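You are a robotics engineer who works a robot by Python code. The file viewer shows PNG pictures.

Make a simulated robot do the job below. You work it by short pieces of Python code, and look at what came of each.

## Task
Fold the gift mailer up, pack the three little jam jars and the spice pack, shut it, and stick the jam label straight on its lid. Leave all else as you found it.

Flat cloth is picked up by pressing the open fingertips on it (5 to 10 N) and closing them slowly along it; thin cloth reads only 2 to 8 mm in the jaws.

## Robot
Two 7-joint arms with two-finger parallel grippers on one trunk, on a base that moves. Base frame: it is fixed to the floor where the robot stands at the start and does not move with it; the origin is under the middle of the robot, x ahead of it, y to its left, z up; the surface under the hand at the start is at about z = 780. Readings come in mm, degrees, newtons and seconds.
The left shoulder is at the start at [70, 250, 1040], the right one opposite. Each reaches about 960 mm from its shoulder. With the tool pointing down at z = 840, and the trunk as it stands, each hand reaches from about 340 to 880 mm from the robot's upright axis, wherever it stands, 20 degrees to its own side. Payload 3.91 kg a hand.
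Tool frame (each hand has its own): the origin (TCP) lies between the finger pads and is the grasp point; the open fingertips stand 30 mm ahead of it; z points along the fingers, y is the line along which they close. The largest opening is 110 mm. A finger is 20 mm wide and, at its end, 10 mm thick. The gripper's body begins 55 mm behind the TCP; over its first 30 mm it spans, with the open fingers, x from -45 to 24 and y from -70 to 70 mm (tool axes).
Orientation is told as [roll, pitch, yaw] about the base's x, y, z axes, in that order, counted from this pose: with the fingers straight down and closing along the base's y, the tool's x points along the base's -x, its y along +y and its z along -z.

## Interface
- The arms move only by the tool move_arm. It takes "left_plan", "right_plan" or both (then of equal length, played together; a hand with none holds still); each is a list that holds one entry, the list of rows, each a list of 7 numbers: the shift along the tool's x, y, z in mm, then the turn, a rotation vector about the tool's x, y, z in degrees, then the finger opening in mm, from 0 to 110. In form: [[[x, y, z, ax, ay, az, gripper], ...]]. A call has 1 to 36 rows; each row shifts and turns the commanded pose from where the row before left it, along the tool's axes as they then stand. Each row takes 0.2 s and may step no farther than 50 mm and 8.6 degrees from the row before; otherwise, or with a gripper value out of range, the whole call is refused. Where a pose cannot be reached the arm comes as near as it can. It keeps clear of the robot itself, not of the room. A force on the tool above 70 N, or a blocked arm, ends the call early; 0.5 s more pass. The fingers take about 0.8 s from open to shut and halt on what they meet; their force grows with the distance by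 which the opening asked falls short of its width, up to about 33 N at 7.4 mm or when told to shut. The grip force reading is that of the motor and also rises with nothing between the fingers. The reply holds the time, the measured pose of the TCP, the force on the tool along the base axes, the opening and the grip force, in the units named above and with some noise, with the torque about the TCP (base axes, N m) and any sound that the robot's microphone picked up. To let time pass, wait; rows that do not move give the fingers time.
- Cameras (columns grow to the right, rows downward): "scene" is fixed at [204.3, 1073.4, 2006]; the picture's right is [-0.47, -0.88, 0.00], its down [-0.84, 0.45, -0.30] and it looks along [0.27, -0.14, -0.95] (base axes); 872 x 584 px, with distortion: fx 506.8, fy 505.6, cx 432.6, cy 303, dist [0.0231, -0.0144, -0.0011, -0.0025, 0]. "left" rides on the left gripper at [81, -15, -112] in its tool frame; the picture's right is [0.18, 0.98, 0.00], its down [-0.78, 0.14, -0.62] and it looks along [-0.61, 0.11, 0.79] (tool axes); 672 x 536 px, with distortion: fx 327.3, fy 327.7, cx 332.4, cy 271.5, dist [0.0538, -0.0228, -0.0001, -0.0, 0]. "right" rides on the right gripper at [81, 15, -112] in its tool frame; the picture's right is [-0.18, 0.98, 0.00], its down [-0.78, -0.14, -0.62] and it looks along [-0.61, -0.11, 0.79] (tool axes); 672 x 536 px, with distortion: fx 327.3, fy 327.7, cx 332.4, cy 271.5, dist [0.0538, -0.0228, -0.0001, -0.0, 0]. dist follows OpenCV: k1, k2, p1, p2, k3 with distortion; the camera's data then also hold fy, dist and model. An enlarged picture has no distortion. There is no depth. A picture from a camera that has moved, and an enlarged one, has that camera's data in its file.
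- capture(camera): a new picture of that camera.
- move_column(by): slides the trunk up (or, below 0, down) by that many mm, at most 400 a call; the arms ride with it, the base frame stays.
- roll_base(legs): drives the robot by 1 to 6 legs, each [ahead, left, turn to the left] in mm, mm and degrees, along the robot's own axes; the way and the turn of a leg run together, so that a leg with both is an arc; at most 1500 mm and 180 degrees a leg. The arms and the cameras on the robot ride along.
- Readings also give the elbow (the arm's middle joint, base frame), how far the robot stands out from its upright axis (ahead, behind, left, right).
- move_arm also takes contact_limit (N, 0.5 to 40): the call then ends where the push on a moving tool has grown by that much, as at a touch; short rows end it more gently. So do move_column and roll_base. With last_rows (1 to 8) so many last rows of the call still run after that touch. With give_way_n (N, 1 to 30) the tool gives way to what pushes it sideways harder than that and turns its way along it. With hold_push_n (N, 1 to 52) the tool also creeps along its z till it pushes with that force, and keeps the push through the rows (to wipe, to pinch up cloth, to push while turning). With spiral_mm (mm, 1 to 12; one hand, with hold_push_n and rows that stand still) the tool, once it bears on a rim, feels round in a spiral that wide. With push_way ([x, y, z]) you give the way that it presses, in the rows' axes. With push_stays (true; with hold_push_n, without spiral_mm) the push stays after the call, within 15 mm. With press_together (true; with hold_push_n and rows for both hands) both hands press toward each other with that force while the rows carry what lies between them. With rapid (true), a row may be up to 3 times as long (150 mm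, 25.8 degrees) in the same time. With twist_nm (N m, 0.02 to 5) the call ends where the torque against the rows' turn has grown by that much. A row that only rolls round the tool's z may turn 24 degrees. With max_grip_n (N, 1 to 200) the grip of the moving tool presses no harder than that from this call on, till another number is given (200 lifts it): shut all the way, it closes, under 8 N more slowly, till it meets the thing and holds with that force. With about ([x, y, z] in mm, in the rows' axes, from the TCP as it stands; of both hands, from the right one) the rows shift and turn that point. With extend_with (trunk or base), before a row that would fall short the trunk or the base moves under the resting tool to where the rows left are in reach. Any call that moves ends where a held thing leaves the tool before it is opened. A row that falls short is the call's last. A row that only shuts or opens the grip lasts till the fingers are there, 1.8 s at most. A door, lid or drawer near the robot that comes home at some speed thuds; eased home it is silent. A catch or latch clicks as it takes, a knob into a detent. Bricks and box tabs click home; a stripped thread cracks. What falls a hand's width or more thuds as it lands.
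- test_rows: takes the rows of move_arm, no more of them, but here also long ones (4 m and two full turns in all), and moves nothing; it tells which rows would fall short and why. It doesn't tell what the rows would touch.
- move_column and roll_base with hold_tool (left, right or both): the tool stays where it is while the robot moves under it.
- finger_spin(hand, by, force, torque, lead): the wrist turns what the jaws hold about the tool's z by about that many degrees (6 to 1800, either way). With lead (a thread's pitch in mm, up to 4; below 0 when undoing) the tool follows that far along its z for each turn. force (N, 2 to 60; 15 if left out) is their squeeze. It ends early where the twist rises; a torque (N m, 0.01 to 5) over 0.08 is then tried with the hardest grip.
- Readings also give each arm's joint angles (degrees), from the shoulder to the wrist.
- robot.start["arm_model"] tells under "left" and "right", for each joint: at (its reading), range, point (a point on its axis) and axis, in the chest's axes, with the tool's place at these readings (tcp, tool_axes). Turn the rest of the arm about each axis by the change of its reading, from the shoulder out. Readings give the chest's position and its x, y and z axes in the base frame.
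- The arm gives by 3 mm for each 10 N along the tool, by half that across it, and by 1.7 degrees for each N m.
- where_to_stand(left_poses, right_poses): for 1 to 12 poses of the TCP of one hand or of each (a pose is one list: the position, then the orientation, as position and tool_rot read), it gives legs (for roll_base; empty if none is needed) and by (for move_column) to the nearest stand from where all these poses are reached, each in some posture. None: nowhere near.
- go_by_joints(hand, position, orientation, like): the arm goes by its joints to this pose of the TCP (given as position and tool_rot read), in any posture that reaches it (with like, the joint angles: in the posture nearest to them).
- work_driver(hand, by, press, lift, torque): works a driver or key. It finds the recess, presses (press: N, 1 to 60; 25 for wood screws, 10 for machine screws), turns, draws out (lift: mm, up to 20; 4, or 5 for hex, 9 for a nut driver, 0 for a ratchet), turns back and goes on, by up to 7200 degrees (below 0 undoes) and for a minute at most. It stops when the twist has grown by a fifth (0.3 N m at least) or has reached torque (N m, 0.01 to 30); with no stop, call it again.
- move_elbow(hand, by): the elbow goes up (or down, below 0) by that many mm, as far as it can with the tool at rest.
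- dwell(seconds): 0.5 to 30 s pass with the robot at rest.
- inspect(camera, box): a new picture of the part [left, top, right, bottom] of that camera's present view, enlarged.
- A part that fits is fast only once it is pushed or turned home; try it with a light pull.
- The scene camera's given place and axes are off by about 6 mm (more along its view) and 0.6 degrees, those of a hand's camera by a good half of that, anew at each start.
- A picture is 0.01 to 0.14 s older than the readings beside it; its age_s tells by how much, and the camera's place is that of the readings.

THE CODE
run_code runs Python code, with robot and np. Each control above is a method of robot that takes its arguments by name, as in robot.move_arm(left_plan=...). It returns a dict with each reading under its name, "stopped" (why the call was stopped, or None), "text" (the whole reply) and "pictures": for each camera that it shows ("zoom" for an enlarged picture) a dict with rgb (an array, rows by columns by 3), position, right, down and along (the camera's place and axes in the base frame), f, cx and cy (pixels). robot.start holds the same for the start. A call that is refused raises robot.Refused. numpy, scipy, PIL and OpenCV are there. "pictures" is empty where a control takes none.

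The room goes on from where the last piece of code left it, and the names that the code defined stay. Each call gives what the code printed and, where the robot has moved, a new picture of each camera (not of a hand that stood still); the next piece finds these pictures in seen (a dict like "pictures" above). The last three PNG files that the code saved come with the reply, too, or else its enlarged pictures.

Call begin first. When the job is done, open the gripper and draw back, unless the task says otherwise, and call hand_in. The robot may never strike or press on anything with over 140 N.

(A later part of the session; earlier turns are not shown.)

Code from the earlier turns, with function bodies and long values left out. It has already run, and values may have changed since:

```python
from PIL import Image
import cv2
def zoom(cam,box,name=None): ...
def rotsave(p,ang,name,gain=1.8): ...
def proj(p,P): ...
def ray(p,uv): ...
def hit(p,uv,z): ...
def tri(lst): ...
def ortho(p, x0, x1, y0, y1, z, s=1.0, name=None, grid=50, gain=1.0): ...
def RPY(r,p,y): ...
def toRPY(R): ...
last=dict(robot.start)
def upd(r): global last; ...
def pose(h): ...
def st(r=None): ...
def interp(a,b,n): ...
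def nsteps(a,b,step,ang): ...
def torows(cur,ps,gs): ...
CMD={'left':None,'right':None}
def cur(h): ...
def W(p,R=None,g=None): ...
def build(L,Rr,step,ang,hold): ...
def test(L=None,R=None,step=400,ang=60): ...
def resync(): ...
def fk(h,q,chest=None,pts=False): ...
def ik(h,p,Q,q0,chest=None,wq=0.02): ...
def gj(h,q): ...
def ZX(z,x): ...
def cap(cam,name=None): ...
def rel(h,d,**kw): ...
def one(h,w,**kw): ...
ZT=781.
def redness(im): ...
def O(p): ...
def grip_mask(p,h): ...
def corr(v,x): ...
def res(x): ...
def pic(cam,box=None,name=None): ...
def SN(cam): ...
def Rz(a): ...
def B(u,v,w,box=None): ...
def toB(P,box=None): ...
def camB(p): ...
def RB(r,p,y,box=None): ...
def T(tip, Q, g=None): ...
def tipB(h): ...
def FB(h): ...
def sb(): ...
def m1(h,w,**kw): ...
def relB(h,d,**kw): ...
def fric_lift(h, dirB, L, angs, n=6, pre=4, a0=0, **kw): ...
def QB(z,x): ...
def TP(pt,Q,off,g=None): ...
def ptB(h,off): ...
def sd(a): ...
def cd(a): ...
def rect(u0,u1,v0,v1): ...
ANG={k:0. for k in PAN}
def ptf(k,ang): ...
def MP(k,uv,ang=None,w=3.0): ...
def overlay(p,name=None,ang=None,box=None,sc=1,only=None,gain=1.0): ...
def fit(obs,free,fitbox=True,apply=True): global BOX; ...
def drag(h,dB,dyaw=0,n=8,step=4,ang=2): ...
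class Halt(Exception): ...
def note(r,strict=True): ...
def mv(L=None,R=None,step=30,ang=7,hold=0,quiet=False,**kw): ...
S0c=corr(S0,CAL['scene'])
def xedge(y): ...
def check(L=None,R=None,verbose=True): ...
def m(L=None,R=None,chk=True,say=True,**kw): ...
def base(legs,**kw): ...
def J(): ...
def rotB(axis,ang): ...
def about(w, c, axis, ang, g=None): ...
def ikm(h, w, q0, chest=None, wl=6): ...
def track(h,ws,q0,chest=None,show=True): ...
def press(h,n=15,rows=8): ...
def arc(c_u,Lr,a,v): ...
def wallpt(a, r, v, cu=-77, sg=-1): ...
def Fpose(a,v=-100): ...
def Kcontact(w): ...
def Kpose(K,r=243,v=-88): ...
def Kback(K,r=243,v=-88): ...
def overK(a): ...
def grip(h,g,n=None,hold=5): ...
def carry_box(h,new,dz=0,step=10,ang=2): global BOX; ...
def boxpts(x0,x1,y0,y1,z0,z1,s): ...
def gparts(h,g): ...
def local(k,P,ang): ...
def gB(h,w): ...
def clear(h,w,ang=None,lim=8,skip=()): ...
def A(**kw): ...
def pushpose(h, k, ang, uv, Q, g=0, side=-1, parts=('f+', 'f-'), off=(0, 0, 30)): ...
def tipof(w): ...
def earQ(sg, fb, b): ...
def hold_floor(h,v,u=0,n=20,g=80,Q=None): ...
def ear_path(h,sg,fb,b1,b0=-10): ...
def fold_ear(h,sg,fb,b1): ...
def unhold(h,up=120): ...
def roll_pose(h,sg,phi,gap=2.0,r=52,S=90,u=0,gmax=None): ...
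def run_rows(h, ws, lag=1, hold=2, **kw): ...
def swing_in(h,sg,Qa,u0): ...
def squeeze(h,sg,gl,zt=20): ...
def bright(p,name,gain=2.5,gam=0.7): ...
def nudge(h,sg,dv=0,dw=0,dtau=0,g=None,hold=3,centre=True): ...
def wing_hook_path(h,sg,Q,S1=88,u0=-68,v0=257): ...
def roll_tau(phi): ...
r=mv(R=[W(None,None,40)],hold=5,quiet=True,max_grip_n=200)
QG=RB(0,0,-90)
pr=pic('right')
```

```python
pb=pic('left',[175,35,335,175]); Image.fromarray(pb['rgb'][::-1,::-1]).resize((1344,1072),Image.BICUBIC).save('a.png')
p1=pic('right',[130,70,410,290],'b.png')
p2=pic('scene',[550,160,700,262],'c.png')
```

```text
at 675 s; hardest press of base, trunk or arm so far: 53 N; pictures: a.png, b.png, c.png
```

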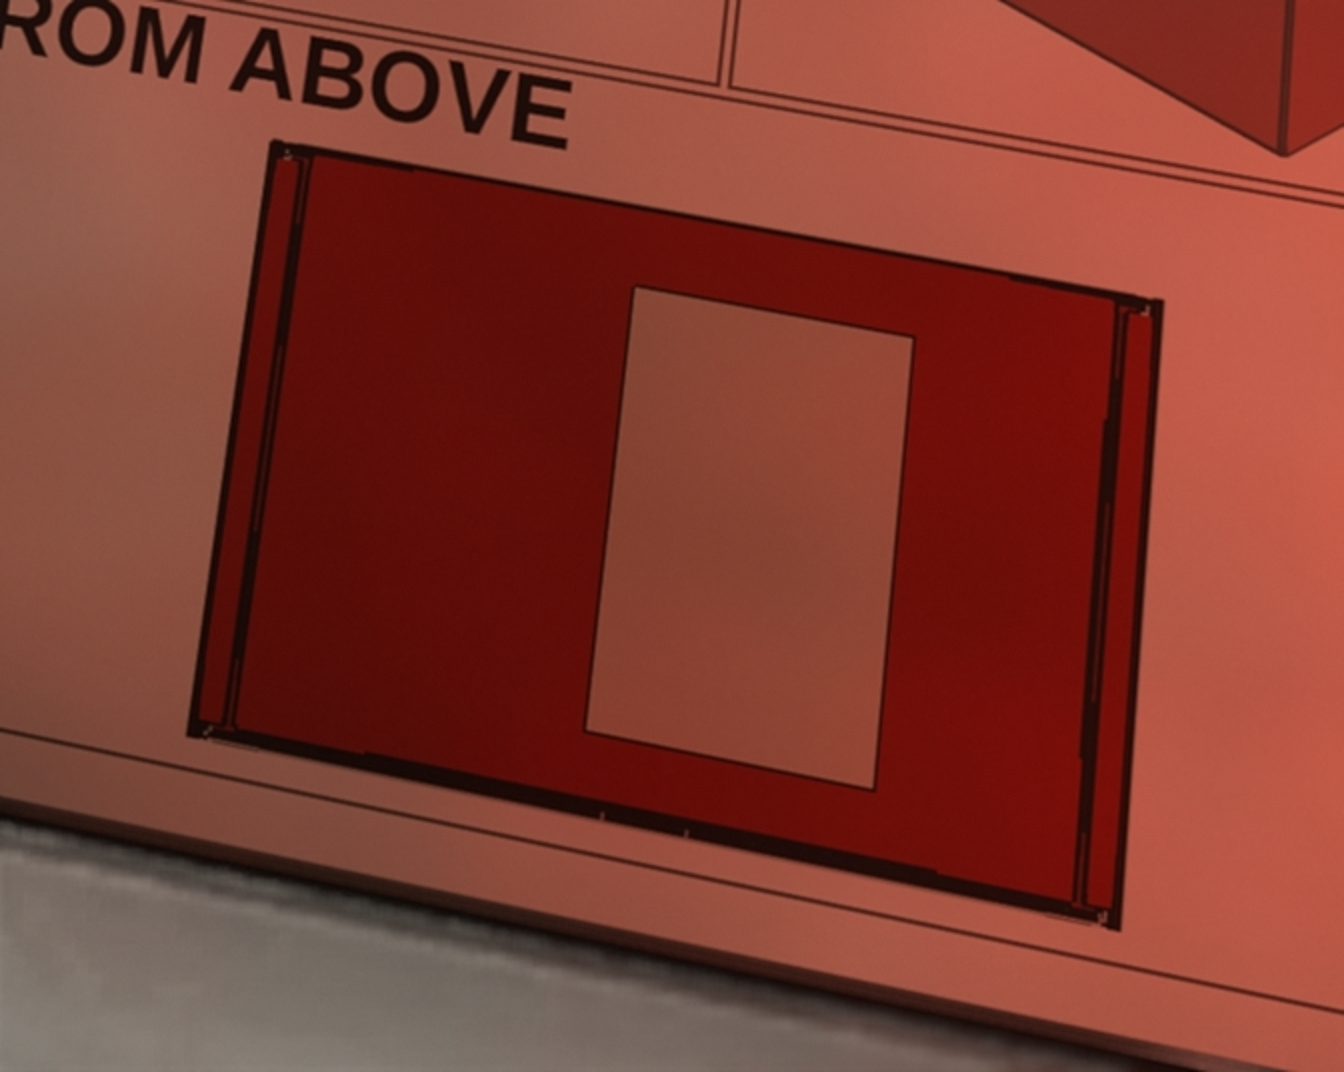

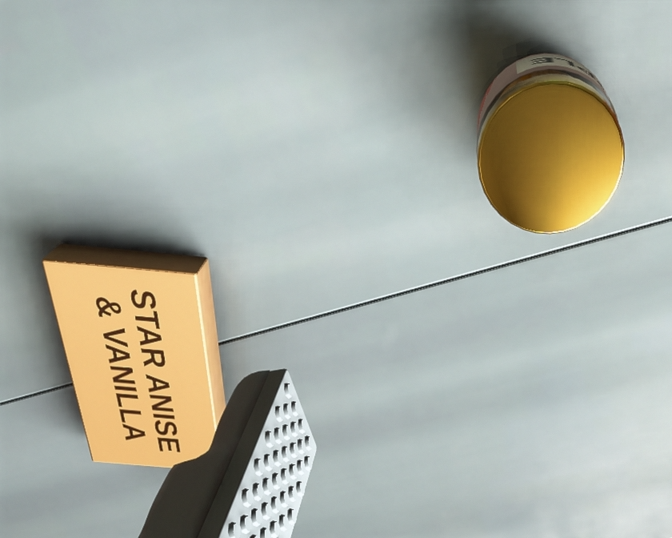

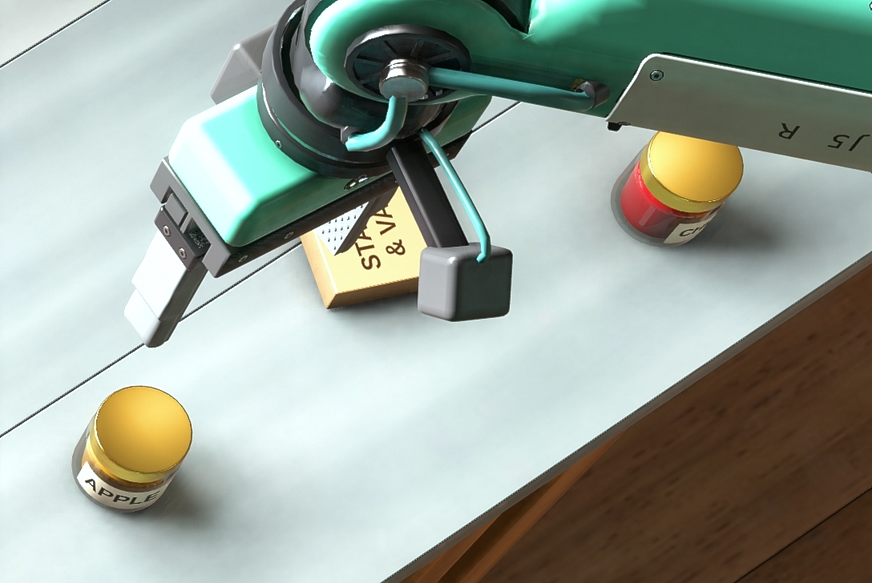

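```python
Hh=cv2.getPerspectiveTransform(np.float32([(273,141),(1163,300),(1119,929),(188,736)]),np.float32([(78.5,123.5),(78.5,-123.5),(-78.5,-123.5),(-78.5,123.5)]))
lab=cv2.perspectiveTransform(np.float32([[(635,286),(915,338),(875,791),(585,731)]]),Hh)[0];print(lab,lab.mean(0))
X,e=tri([(p1,(552,157)),(p2,(142,428))]);print('apple lid',X,e)
zl=X[2]
def circ(p,pts,z):
    P=np.array([hit(p,q,z)[:2] for q in pts]); Am=np.c_[2*P,np.ones(len(P))]; s=np.linalg.lstsq(Am,(P**2).sum(1),rcond=None)[0]; return s[:2],np.sqrt(s[2]+s[0]**2+s[1]**2)
print(circ(p1,[(479,157),(625,157),(552,233),(550,81),(500,210),(604,210)],zl),circ(p2,[(94,425),(191,431),(138,386),(146,470)],zl))
print('cherry',circ(p2,[(647,163),(743,165),(700,201),(660,187),(730,190)],zl))
X1,e=tri([(p1,(206,258)),(p2,(333,309))]);print(X1,e)
for z in (799,801):
    P=np.array([hit(p1,q,z) for q in [(43,261),(196,274),(93,461)]]);print(z,P,np.linalg.norm(P[1]-P[0]),np.linalg.norm(P[2]-P[0]))
print(tri([(p1,(196,274)),(p2,(337,293))]))
```

```text
[[ 57.3  18.1]
 [ 57.1 -58.7]
 [-57.6 -58.8]
 [-57.4  18.1]] [ -0.2 -20.3]
apple lid [528.3 489.5 835. ] [1.188813419660932, 1.1888134196607778]
(array([528.2, 489.6]), np.float64(21.15263992280581)) (array([529.5, 489.1]), np.float64(21.193156638531757))
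cherry (array([524.4, 188.5]), np.float64(22.467769940092854))
[541.  374.8 826. ] [0.040428946818299186, 0.04042894681868595]
799 [[540.2 304.2 799. ]
 [554.6 357.1 799. ]
 [626.3 280.3 799. ]] 54.830063898836784 89.28047458615431
801 [[539.7 305.5 801. ]
 [553.9 358.  801. ]
 [625.1 281.7 801. ]] 54.43534356020723 88.63774655237566
(array([545.9, 369.6, 827.2]), [0.7509737269019418, 0.7509737269016593])
at 675 s; hardest press of base, trunk or arm so far: 53 N; pictures: none, as the robot has not moved
```

```python
m(L=[W([470,1130,1020],RPY(0,0,6))],say=False)
ps_=pic('scene',[350,185,570,375]);overlay(ps_,'b.png',only=['F','K','Tr','Tl','lid','dl','dr','tuck'])
QS=RPY(0,0,-105.5)
m(R=[W([590,319,930],QS,106)],hold=2)
pr=pic('right');ortho(pr,520,660,250,390,800,5,'a.png',10);ortho(pr,520,660,250,390,781,5,'c.png',10);
```

```text
L tip [-21.4 298.4 210.8] F [-0.1 -0.8  0.6] op 76.2 | R tip [  10.8 -521.6  119.6] F [ 0.   0.1 -0.2] op 105.9
at 680 s; hardest press of base, trunk or arm so far: 53 N; pictures: scene, right, left, b.png, a.png, c.png
```

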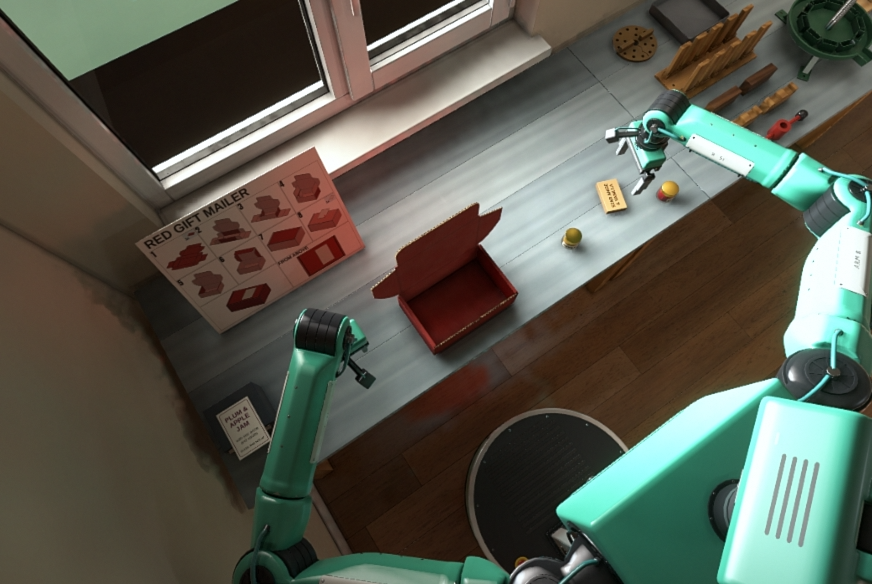

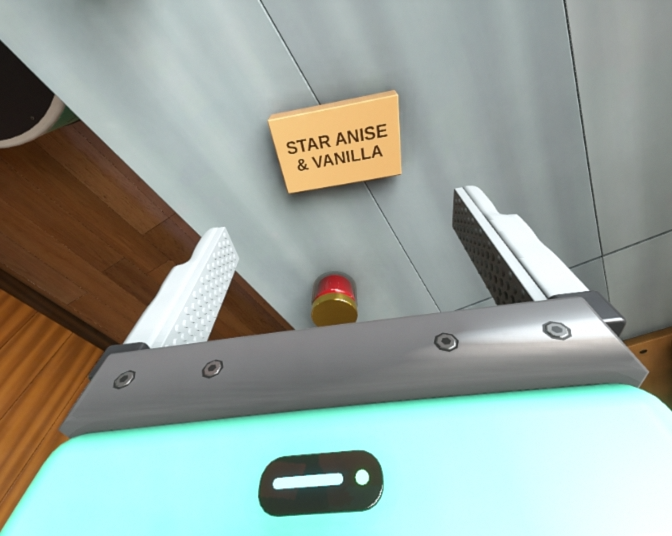

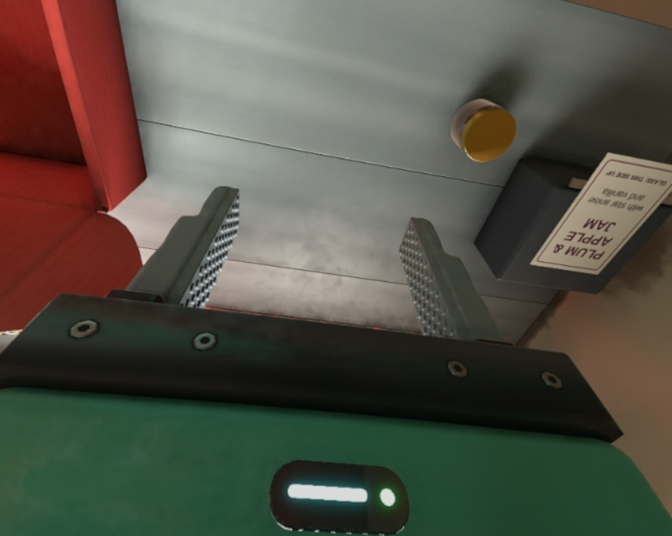

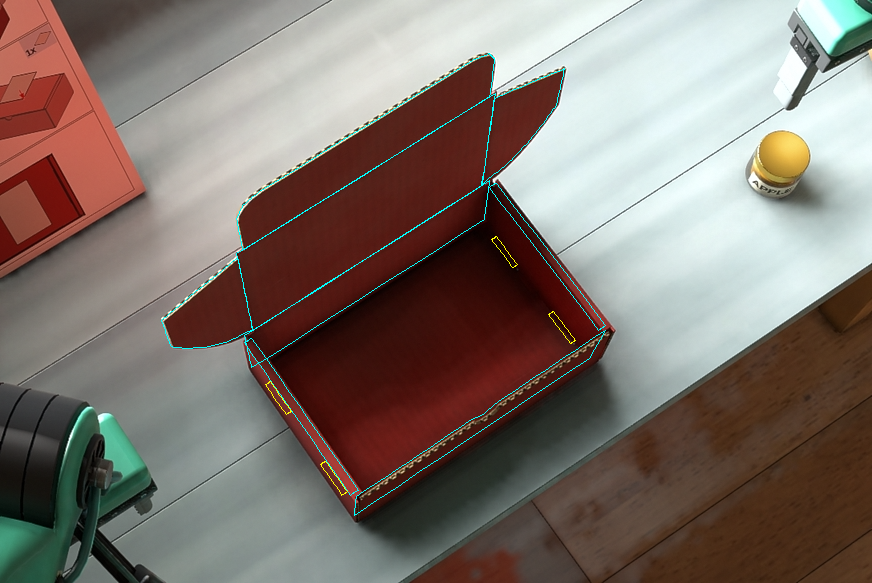

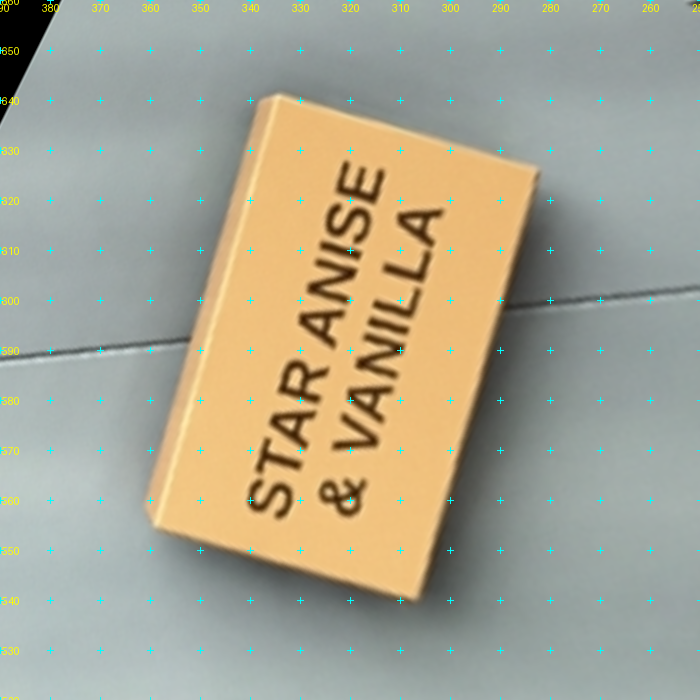

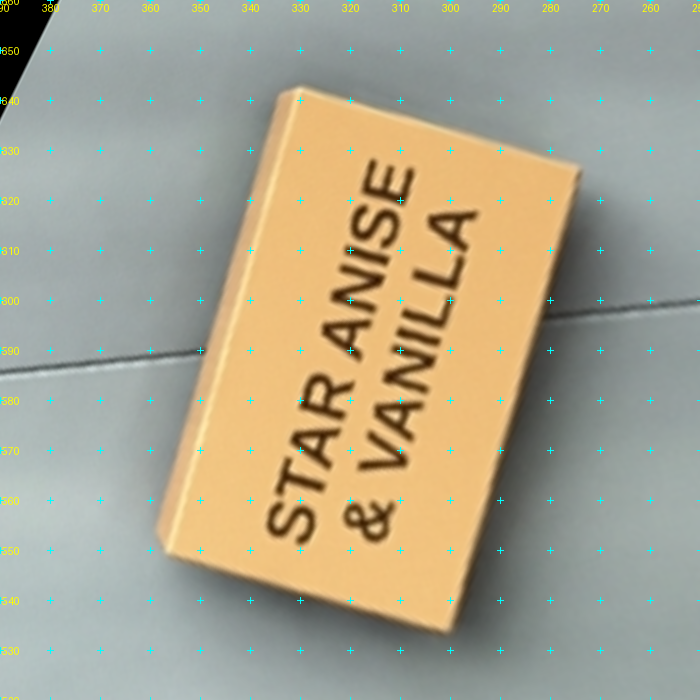

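```python
def TW(tip,Q,g=None): return W(np.array(tip,float)-30*Q[:,2],Q,g)
m(R=[TW([590.5,320.5,815],QS)],say=False,hold=1); CMD['right']=None
r=m(R=[TW([590.5,320.5,785],QS)],step=5,contact_limit=5,hold=1)
if r['stopped']: raise Halt('touch')
grip('right',0,12,hold=6); print(last['right_position'])
zt_=last['right_position'][2]-30-ZT
m(R=[TW([590.5,320.5,910],QS)],step=15,hold=1)
pic('right',name='a.png')
Q0_=RB(0,0,0)
m(R=[T([-35,-330,135],Q0_),T([-34,0,135],Q0_)],step=20,ang=6,hold=1);print(last['right_opening'])
```

```text
L tip [-21.4 298.5 210.8] F [-0.3  0.4 -0.3] op 76.2 | R tip [  11.8 -517.9    3.6] F [-0.5  0.1 -0.5] op 105.9
  L tip [-21.5 298.5 210.9] F [0.3 0.5 0.9] op 76.2 | R tip [  12.  -517.7    3.9] F [ 0.4 -0.1  1.2] op 88.5
  grip 88.5 9.8
[591.0, 321.3, 814.9]
  L tip [-21.5 298.6 210.8] F [-0.1  0.5  0. ] op 76.2 | R tip [  11.  -517.   128.7] F [-0.5  0.4 -0.4] op 88.5
  L tip [-21.5 301.3 211. ] F [-0.5 -0.   0.4] op 76.2 | R tip [-33.5   2.2 133.7] F [-0.6  0.5 -0.8] op 88.5
88.5
at 697 s; hardest press of base, trunk or arm so far: 53 N; pictures: scene, right, a.png
```

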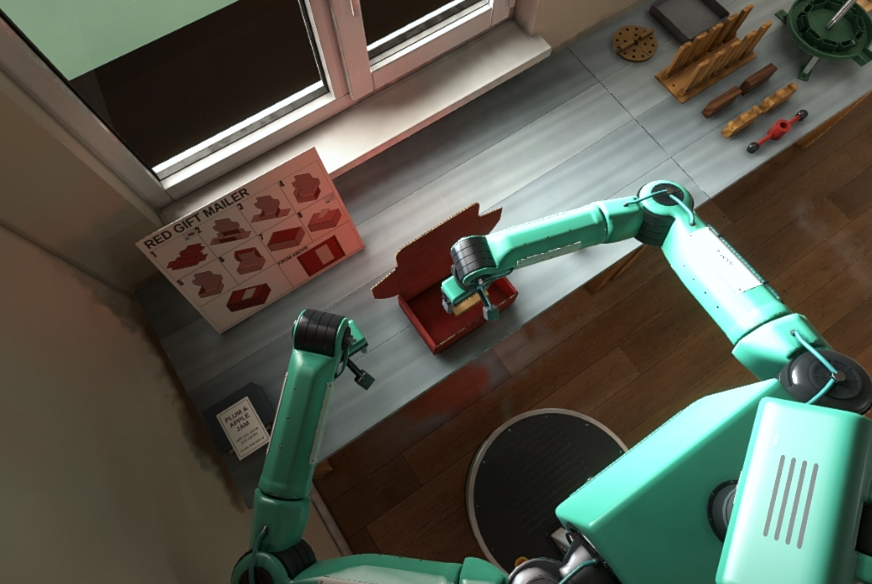

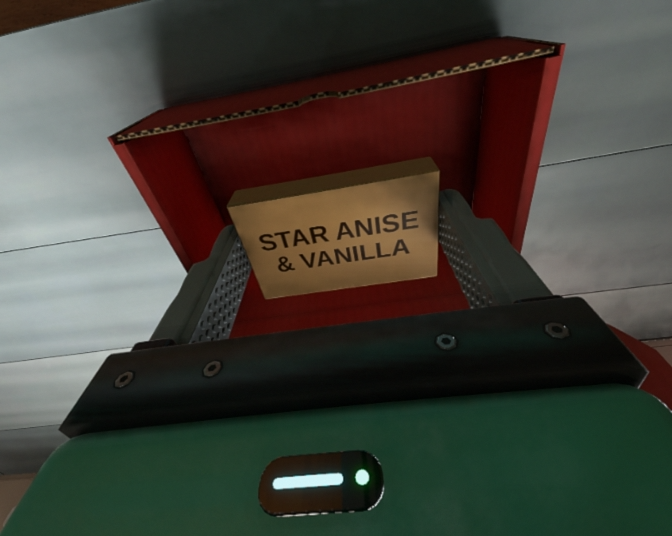

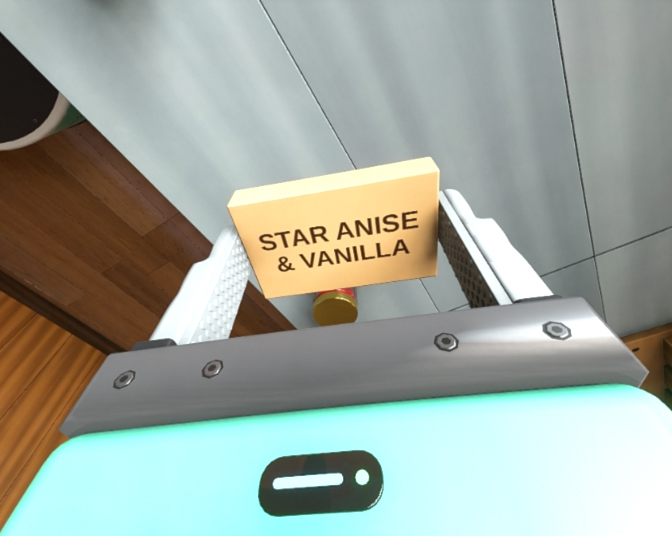

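```python
def setdown(h,u,v,wtip,gopen):
    CMD[h]=None
    m1(h,[T([u,v,wtip+14],Q0_)],step=12,say=False,hold=1)
    r=m1(h,[T([u,v,wtip-5],Q0_)],step=1.5,contact_limit=2.5)
    if not r['stopped']: print('no touch')
    grip(h,gopen,hold=4); CMD[h]=None
    relB(h,[0,0,25],step=6,say=False); relB(h,[0,0,85],step=20,say=False,hold=1)
setdown('right',-34,0,zt_+3,102)
pic('right',name='a.png')
m(R=[T([-20,-250,150],Q0_,80),TW([528.3,489.5,880],Q0_)],hold=2)
pr=pic('right');ortho(pr,490,570,450,530,835,8,'b.png',10);
```

```text
! stopped in row 12 (right hand) [touch]
  L tip [-21.4 301.3 210.9] F [ 0.1 -0.6 -0.2] op 76.2 | R tip [-33.6   0.    7.1] F [-0.1  0.4  0.3] op 88.5
  L tip [-21.5 301.3 211. ] F [ 0.8  0.3 -0.9] op 76.2 | R tip [-33.1   0.1   7.2] F [ 0.7 -1.1  0.5] op 101.3
  grip 101.3 0.1
  L tip [-22.2 299.8 211.5] F [-0.4 -0.6 -0.4] op 76.2 | R tip [ -35.6 -344.8   97.8] F [ 0.4  0.2 -0.8] op 79.9
at 710 s; hardest press of base, trunk or arm so far: 53 N; pictures: scene, right, a.png, b.png
```

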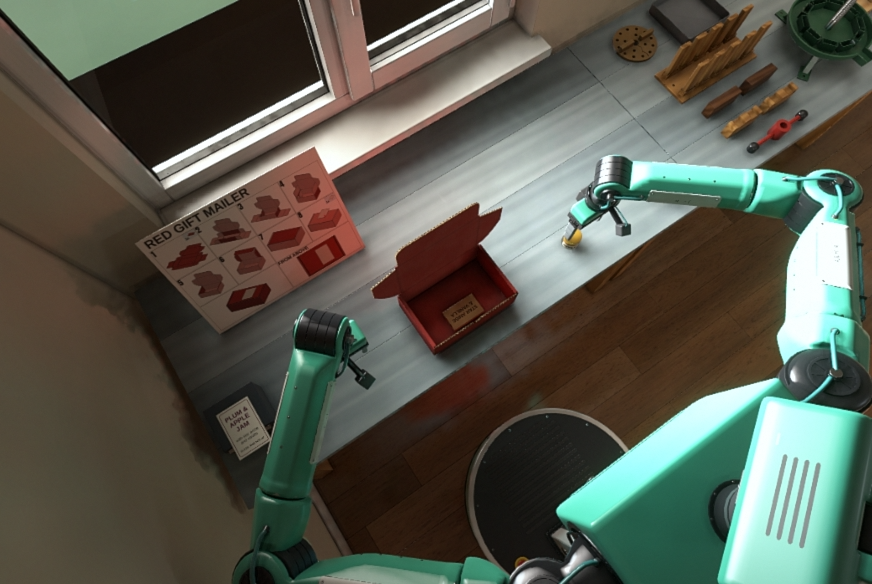

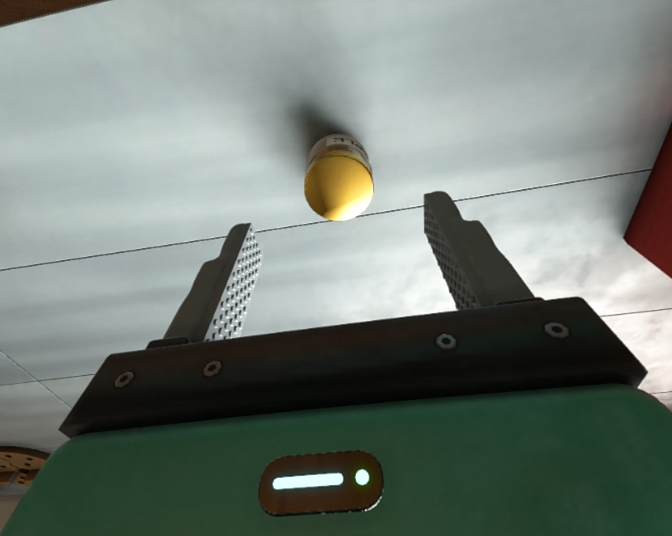

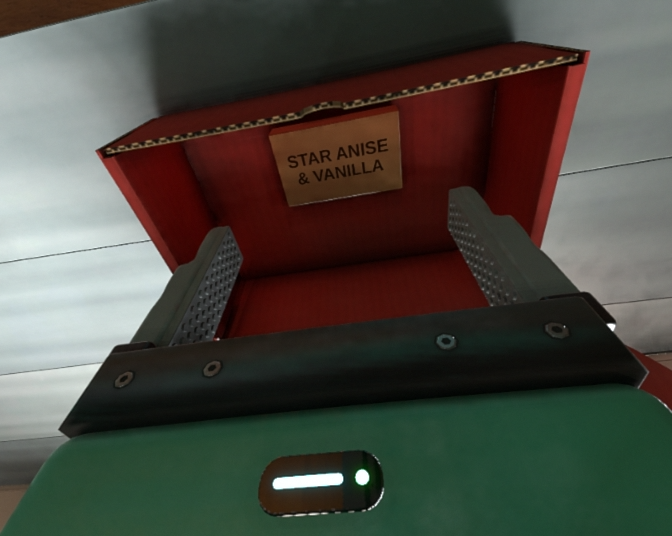

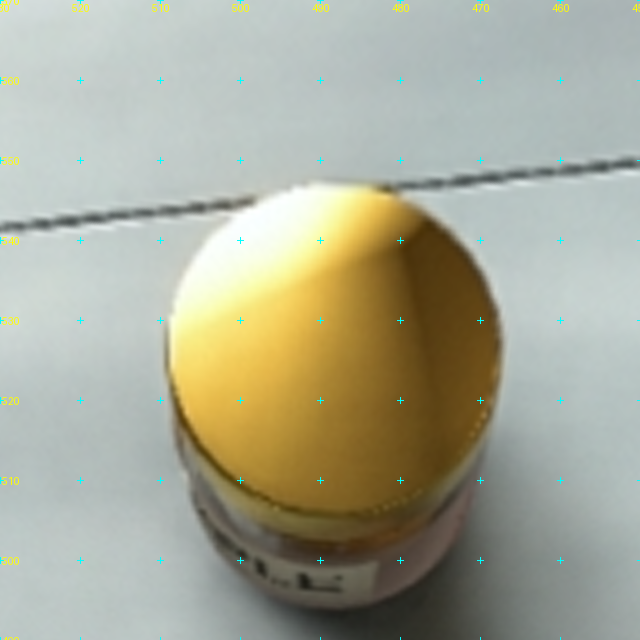

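```python
def pick_jar(h,xy,Q):
    m1(h,[TW([xy[0],xy[1],850],Q)],say=False,hold=1); CMD[h]=None
    r=m1(h,[TW([xy[0],xy[1],801],Q)],step=5,contact_limit=4,hold=1,say=False)
    if r['stopped']: raise Halt('touch')
    grip(h,0,18,hold=6); zt=last[h+'_position'][2]-30-ZT
    m1(h,[TW([xy[0],xy[1],820],Q)],step=5,say=False)
    m1(h,[TW([xy[0],xy[1],915],Q)],step=15,hold=3); print('op',last[h+'_opening'])
    return zt
zt=pick_jar('right',(527.3,488.7),Q0_)
m(R=[T([0,-200,135],Q0_),T([22,0,130],Q0_)],step=20,hold=1)
print(clear('right',T([22,0,23],Q0_,55),lim=15))
setdown('right',22,0,zt+3,56)
pic('right',name='a.png')
m(R=[T([-20,-250,160],Q0_,80),TW([524.4,188.5,880],RPY(0,0,-25))],hold=2)
pr=pic('right');ortho(pr,485,565,150,230,835,8,'b.png',10);J()
```

```text
L tip [-22.3 299.8 211.5] F [-0.   0.6 -0.3] op 76.2 | R tip [ -35.1 -342.9   19.6] F [-0.5 -0.1 -0.2] op 43.9
  grip 43.9 15.3
  L tip [-22.2 299.7 211.4] F [ 0.2 -0.2  0.4] op 76.2 | R tip [ -34.6 -345.3  134.9] F [ 0.   0.3 -0.9] op 43.9
op 43.9
  L tip [-21.9 302.  209.3] F [-0.5 -0.6  0.6] op 76.2 | R tip [ 22.2   1.7 127.2] F [ 0.   0.4 -0.7] op 43.9
['body/lid 12', 'wrist/lid 9', 'wrist/tuck 10']
  ! stopped in row 13 (right hand) [touch]
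  L tip [-21.9 301.9 209.3] F [ 0.6  0.1 -0.1] op 76.2 | R tip [23.2 -0.3 22. ] F [-1.2  1.  -0.5] op 43.9
  L tip [-22.  302.  209.4] F [ 0.1  0.2 -1.2] op 76.2 | R tip [23.5  0.1 22.4] F [-0.  -0.2  0.2] op 55.9
  grip 55.9 0.0
  L tip [-21.9 299.8 211.4] F [0.9 0.2 0.6] op 76.2 | R tip [ -65.4 -645.4   95.3] F [-0.5 -0.8 -0.6] op 80.1
L [65.2, 52.7, -61.7, 103.9, -103.0, 101.1, -133.5] [176.3, 1352.7, 1146.3] 
R [63.0, 76.1, -78.0, 79.0, -93.5, 74.4, -146.9] [167.1, 153.8, 1198.3] chest [-67.5, 765.4, 1245.7]
at 740 s; hardest press of base, trunk or arm so far: 53 N; pictures: scene, right, a.png, b.png
```

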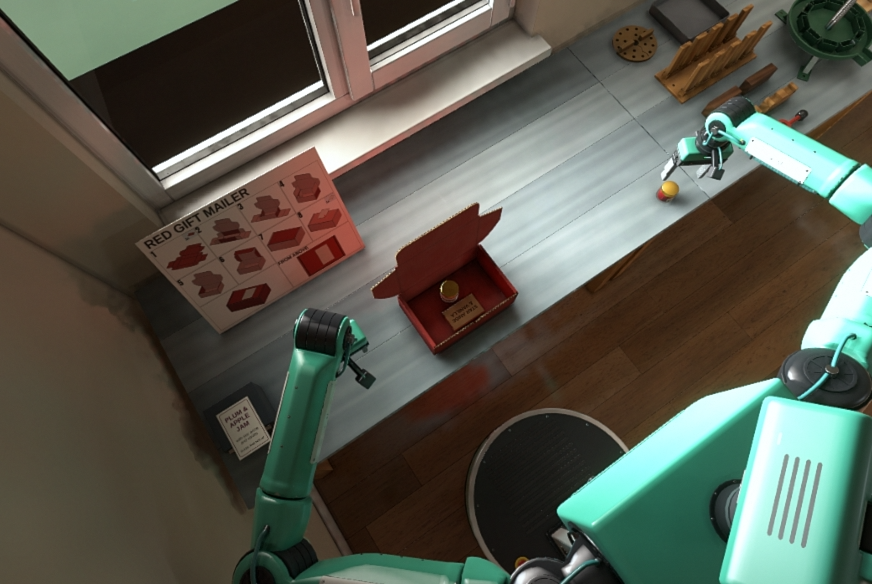

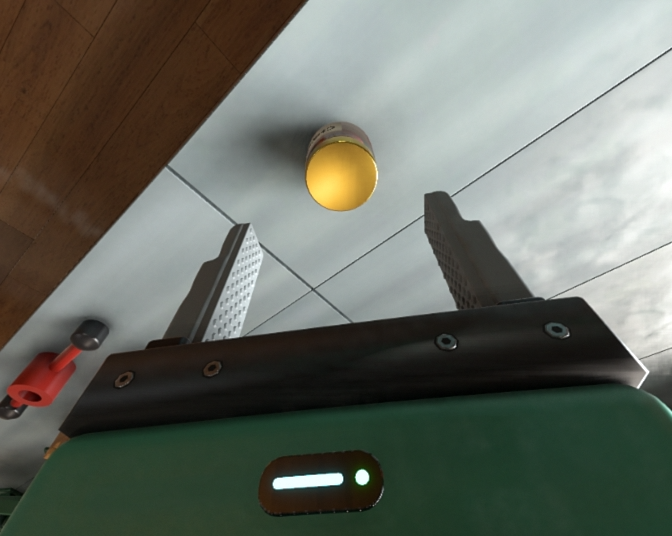

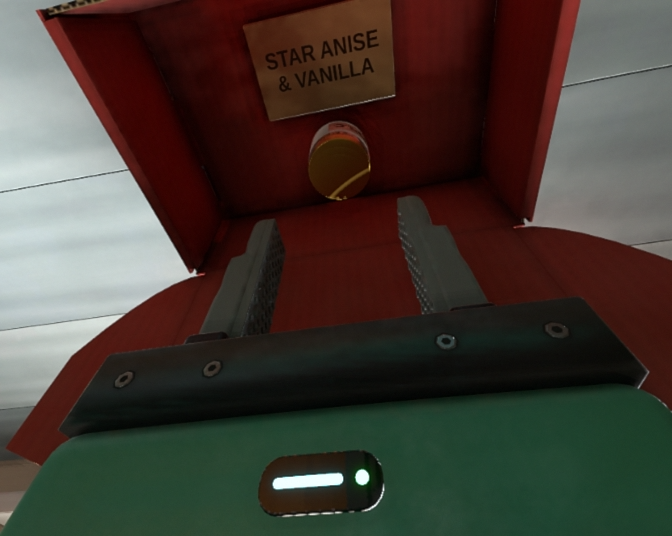

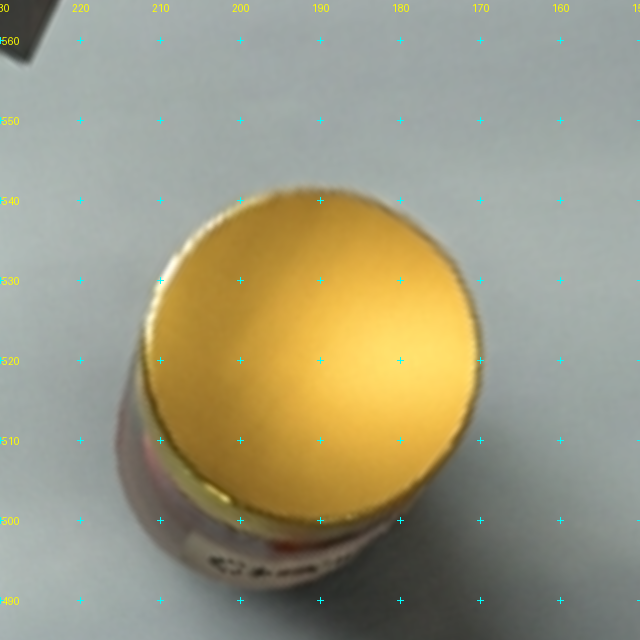

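```python
Qc=RPY(0,0,-25)
zt=pick_jar('right',(521.3,190.8),Qc)
m(R=[T([-10,-330,140],Q0_),T([5,-200,135],Q0_),T([20,-66,130],Q0_)],step=20,hold=1)
setdown('right',20,-66,zt+3,53)
pic('right',name='a.png')
m(R=[T([-30,-300,200],Q0_,40)],say=False)
pl=pic('left',[420,70,560,190],'b.png')
ps_=pic('scene',[190,370,340,480],'c.png')
```

```text
L tip [-21.9 299.9 211.4] F [ 0.6  0.3 -0.3] op 76.2 | R tip [ -73.2 -640.1   21.2] F [-0.2 -0.7  0.6] op 44.1
  grip 44.1 15.9
  L tip [-21.9 299.6 211.4] F [ 0.1 -0.5 -0.4] op 76.2 | R tip [ -70.7 -639.6  135.4] F [ 0.6  0.3 -0.6] op 44.1
op 44.1
  L tip [-21.9 301.8 211.2] F [-0.8 -0.4 -0.4] op 76.2 | R tip [ 19.1 -66.5 129.8] F [ 0.6 -0.5 -1.4] op 44.1
  ! stopped in row 12 (right hand) [touch]
  L tip [-21.9 301.9 211. ] F [0.  0.1 0.2] op 76.2 | R tip [ 21.6 -65.4  24.6] F [-1.3  0.6 -0.7] op 44.1
  L tip [-22.  301.9 211.1] F [-0.  -0.4  0.6] op 76.2 | R tip [ 20.6 -65.8  24.2] F [0.2 0.2 1.3] op 52.8
  grip 52.8 0.1
at 769 s; hardest press of base, trunk or arm so far: 53 N; pictures: scene, right, a.png, b.png, c.png
```

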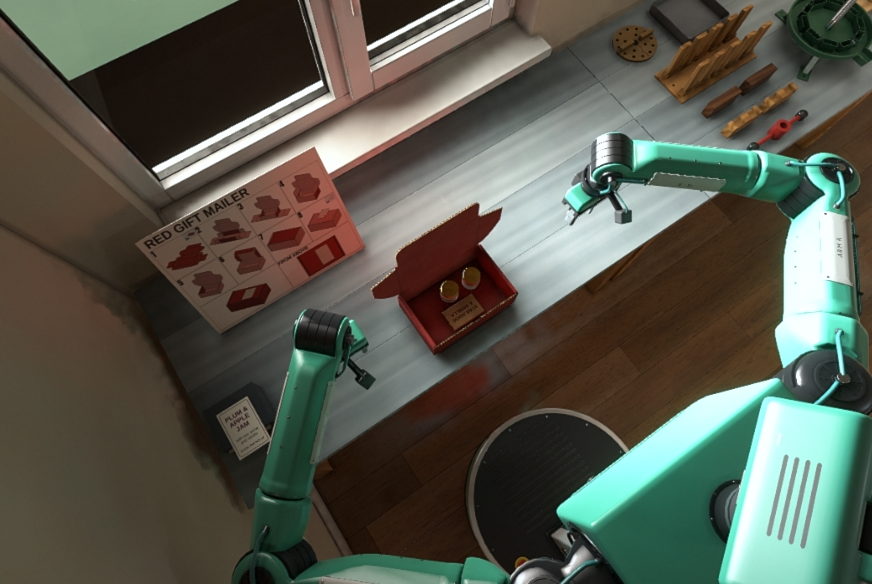

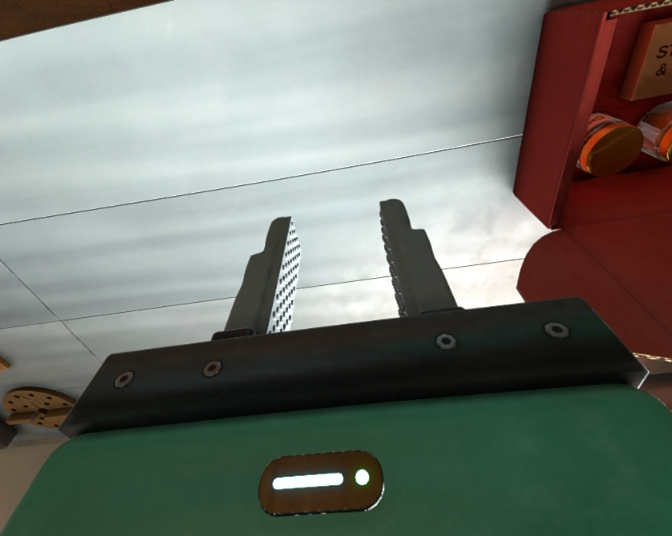

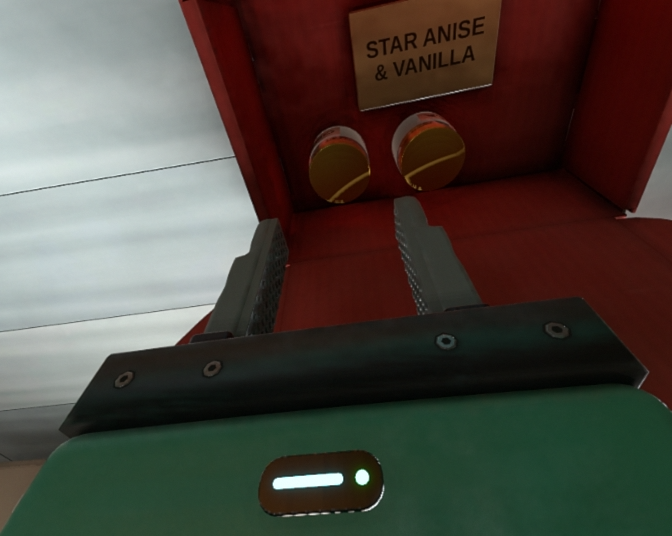

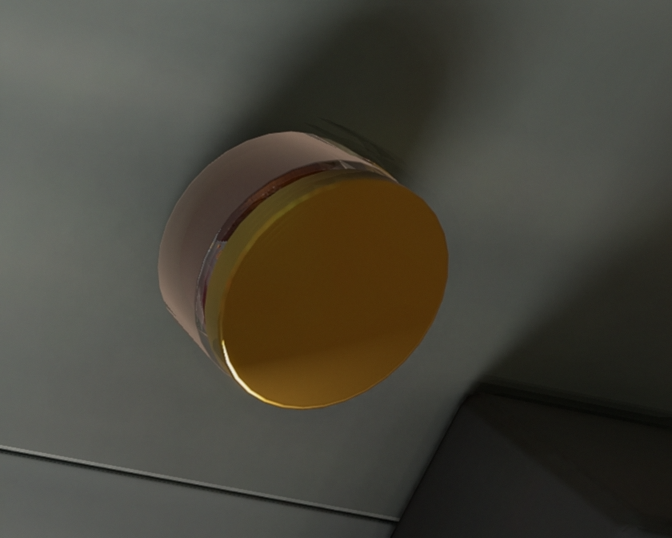

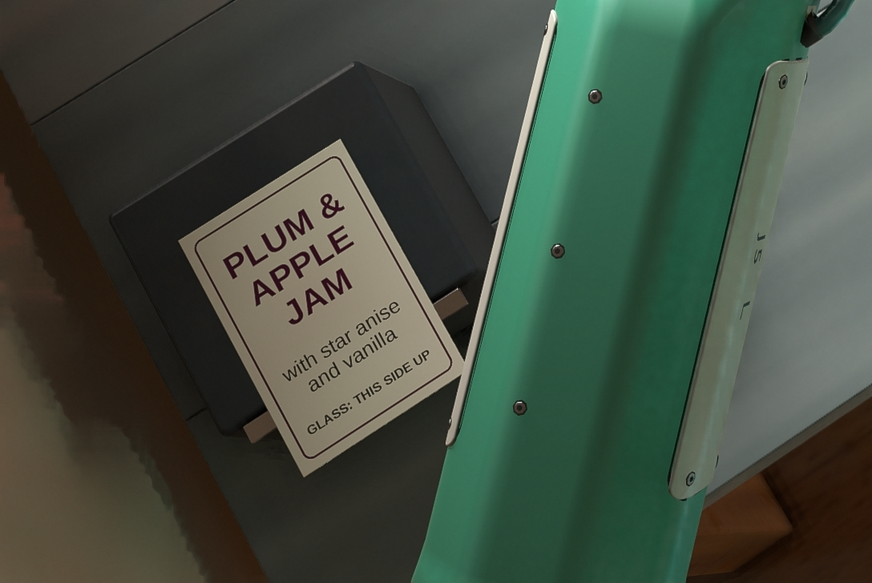

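```python
print('plum',circ(pl,[(222,310),(447,255),(300,408),(355,176),(245,240),(410,350),(245,385)],835))
pL=pic('left')
LC={}
for nm,a,b in (('BR',(607,153),(468,370)),('TR',(531,265),(340,139)),('TL',(599,275),(178,241))):
    X,e=tri([(pL,a),(ps_,b)]);LC[nm]=X;print(nm,X,e)
print(np.linalg.norm(LC['BR']-LC['TR']),np.linalg.norm(LC['TL']-LC['TR']))
ortho(S0c,-200,500,1300,1650,0,1.3,'a.png',50,gain=1.8)
ortho(S0c,250,1000,1250,1650,781,1.3,'b.png',50,gain=1.8);
```

```text
plum (array([ 438.3, 1269.7]), np.float64(21.21102754421094))
BR [ 420.8 1359.8  854.6] [0.5087038730078209, 0.5087038730077514]
TR [ 533.7 1369.5  859.8] [0.4403837118796505, 0.44038371187964404]
TL [ 526.5 1445.9  858.5] [0.4528300642026525, 0.4528300642027987]
113.43990089643141 76.80240292087036
at 769 s; hardest press of base, trunk or arm so far: 53 N; pictures: a.png, b.png
```

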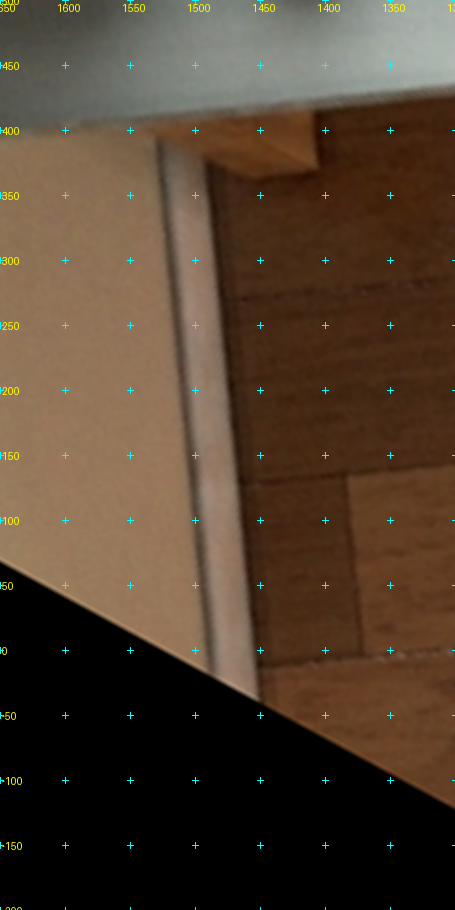

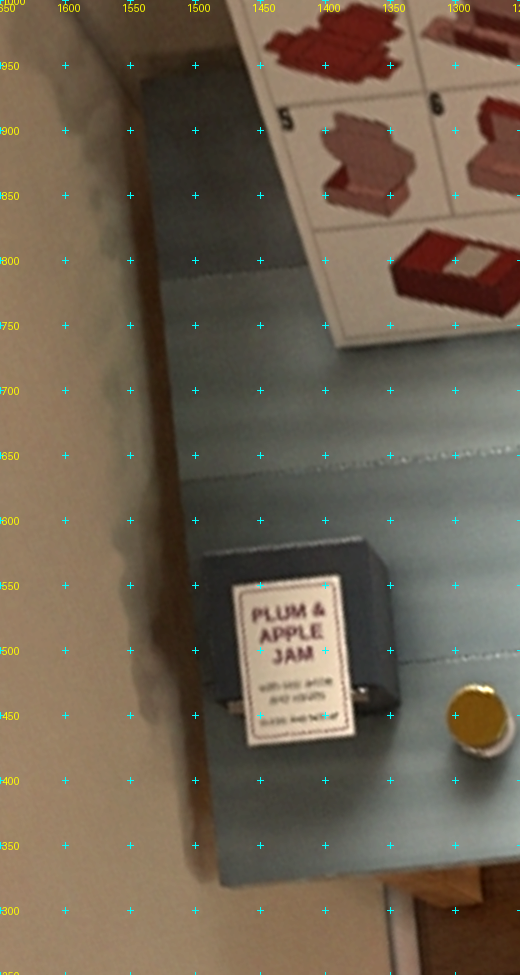

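```python
base([[0,-55,0]])
Qp=RPY(0,0,20)
m(L=[TW([438.3,1269.7,890],Qp,72)],hold=2);print(last['stands out']);J()
pl=pic('left');ortho(pl,400,480,1230,1310,835,8,'b.png',10,gain=1.5);
```

```text
[-65.5, 713.0, 5.8] [631.0, 290.0, 642.0, 641.0] None
  L tip [-41.6 440.5 108.5] F [-0.3  0.  -0.2] op 72.4 | R tip [ -32.2 -354.1  201.3] F [ 0.4 -0.7 -0.4] op 40.0
[623.0, 290.0, 692.0, 641.0]
L [52.8, 68.8, -61.5, 92.5, -102.9, 84.0, -144.8] [76.9, 1345.3, 1159.1] 
R [76.5, 54.3, -78.7, 105.6, -97.7, 92.1, -129.8] [302.8, 183.0, 1192.0] chest [-61.4, 711.5, 1245.1]
at 773 s; hardest press of base, trunk or arm so far: 53 N; pictures: scene, right, left, b.png
```

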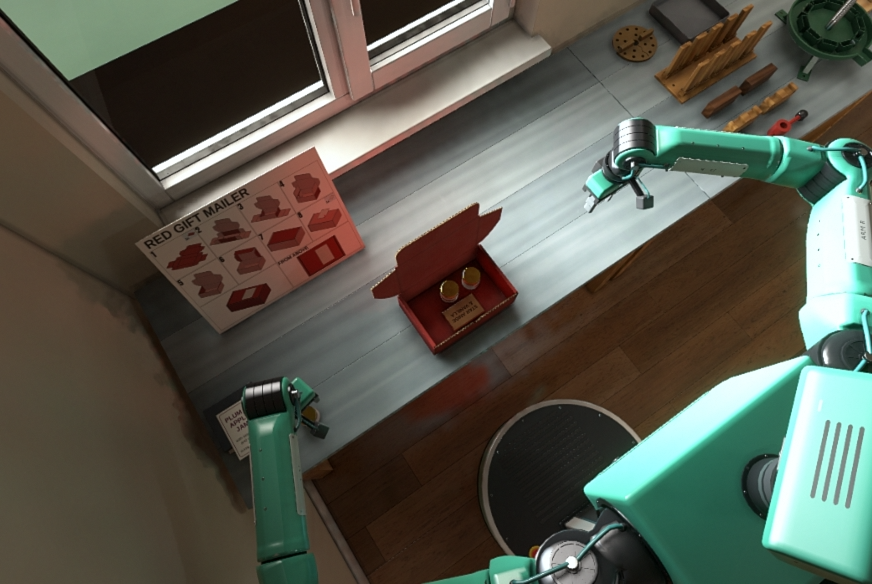

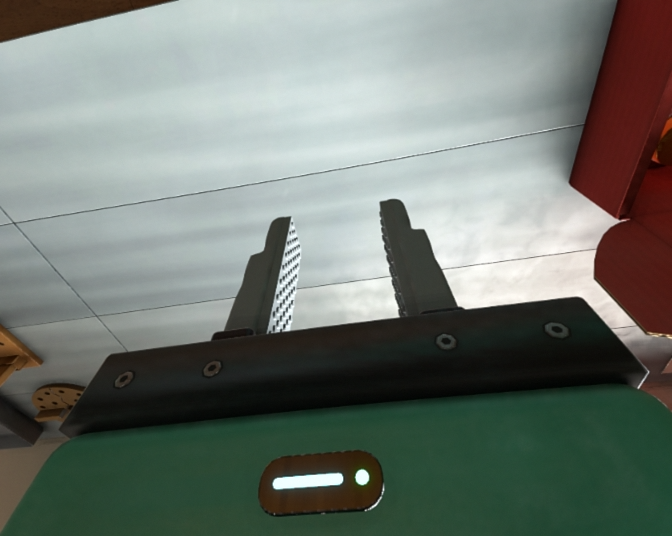

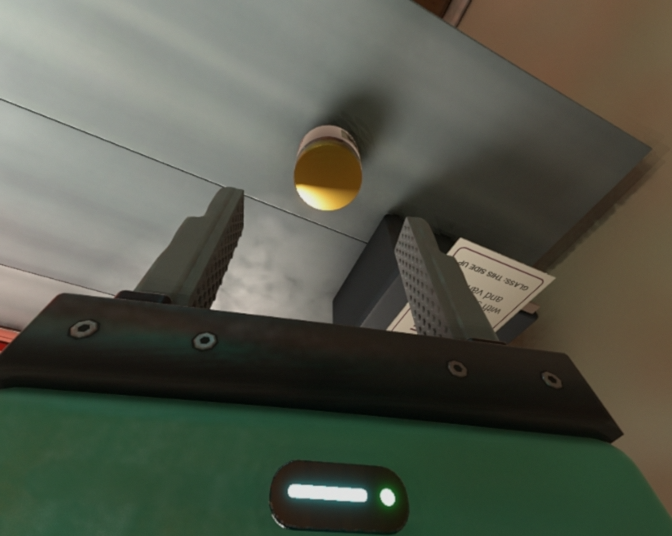

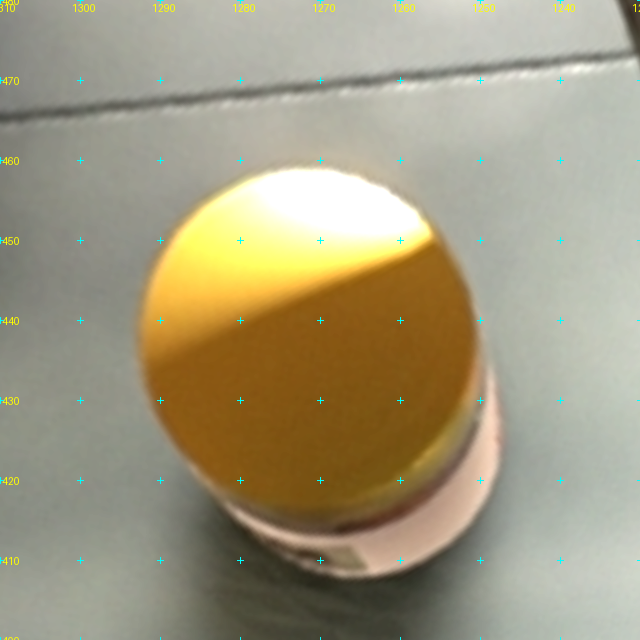

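```python
zt=pick_jar('left',(438.1,1271),Qp)
m(L=[T([-30,300,140],Q0_),T([5,200,135],Q0_),T([21,67,130],Q0_)],step=20,hold=1)
setdown('left',21,67,zt+3,53)
pic('left',name='a.png')
m(L=[T([-30,300,200],Q0_,40)],say=False)
ps_=pic('scene',[350,185,570,375]);overlay(ps_,'b.png',only=['F','K','Tr','Tl','lid','dl','dr','tuck']);J()
```

```text
L tip [-39.5 443.8  20.9] F [ 0.6 -0.6  0.1] op 44.1 | R tip [ -32.2 -354.2  201.3] F [ 0.3 -0.4 -0.3] op 40.0
  grip 44.1 16.0
  L tip [-39.8 444.4 136. ] F [-0.2 -0.3 -0.9] op 44.1 | R tip [ -32.2 -353.9  201.3] F [-1.4  0.4  0.2] op 40.0
op 44.1
  L tip [ 24.5  71.  131.7] F [ 0.1  0.2 -1.3] op 44.1 | R tip [ -33.5 -356.1  200.8] F [-0.2 -0.1  0.9] op 40.0
  ! stopped in row 11 (left hand) [touch]
  L tip [21.6 64.2 25. ] F [-0.8  0.1 -0.7] op 44.1 | R tip [ -33.5 -356.1  200.8] F [-0.6  0.1 -0.4] op 40.0
  L tip [21.8 64.1 25.1] F [-0.7  0.2 -0.4] op 53.2 | R tip [ -33.5 -356.1  200.9] F [-0.  -0.4  0.8] op 40.0
  grip 53.2 0.0
L [63.5, 59.8, -62.1, 103.9, -101.9, 97.0, -139.9] [142.8, 1325.7, 1158.9] 
R [76.5, 54.3, -78.8, 105.6, -97.8, 92.0, -129.8] [298.1, 183.1, 1189.7] chest [-60.4, 712.5, 1246.8]
at 799 s; hardest press of base, trunk or arm so far: 53 N; pictures: scene, left, a.png, b.png
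```

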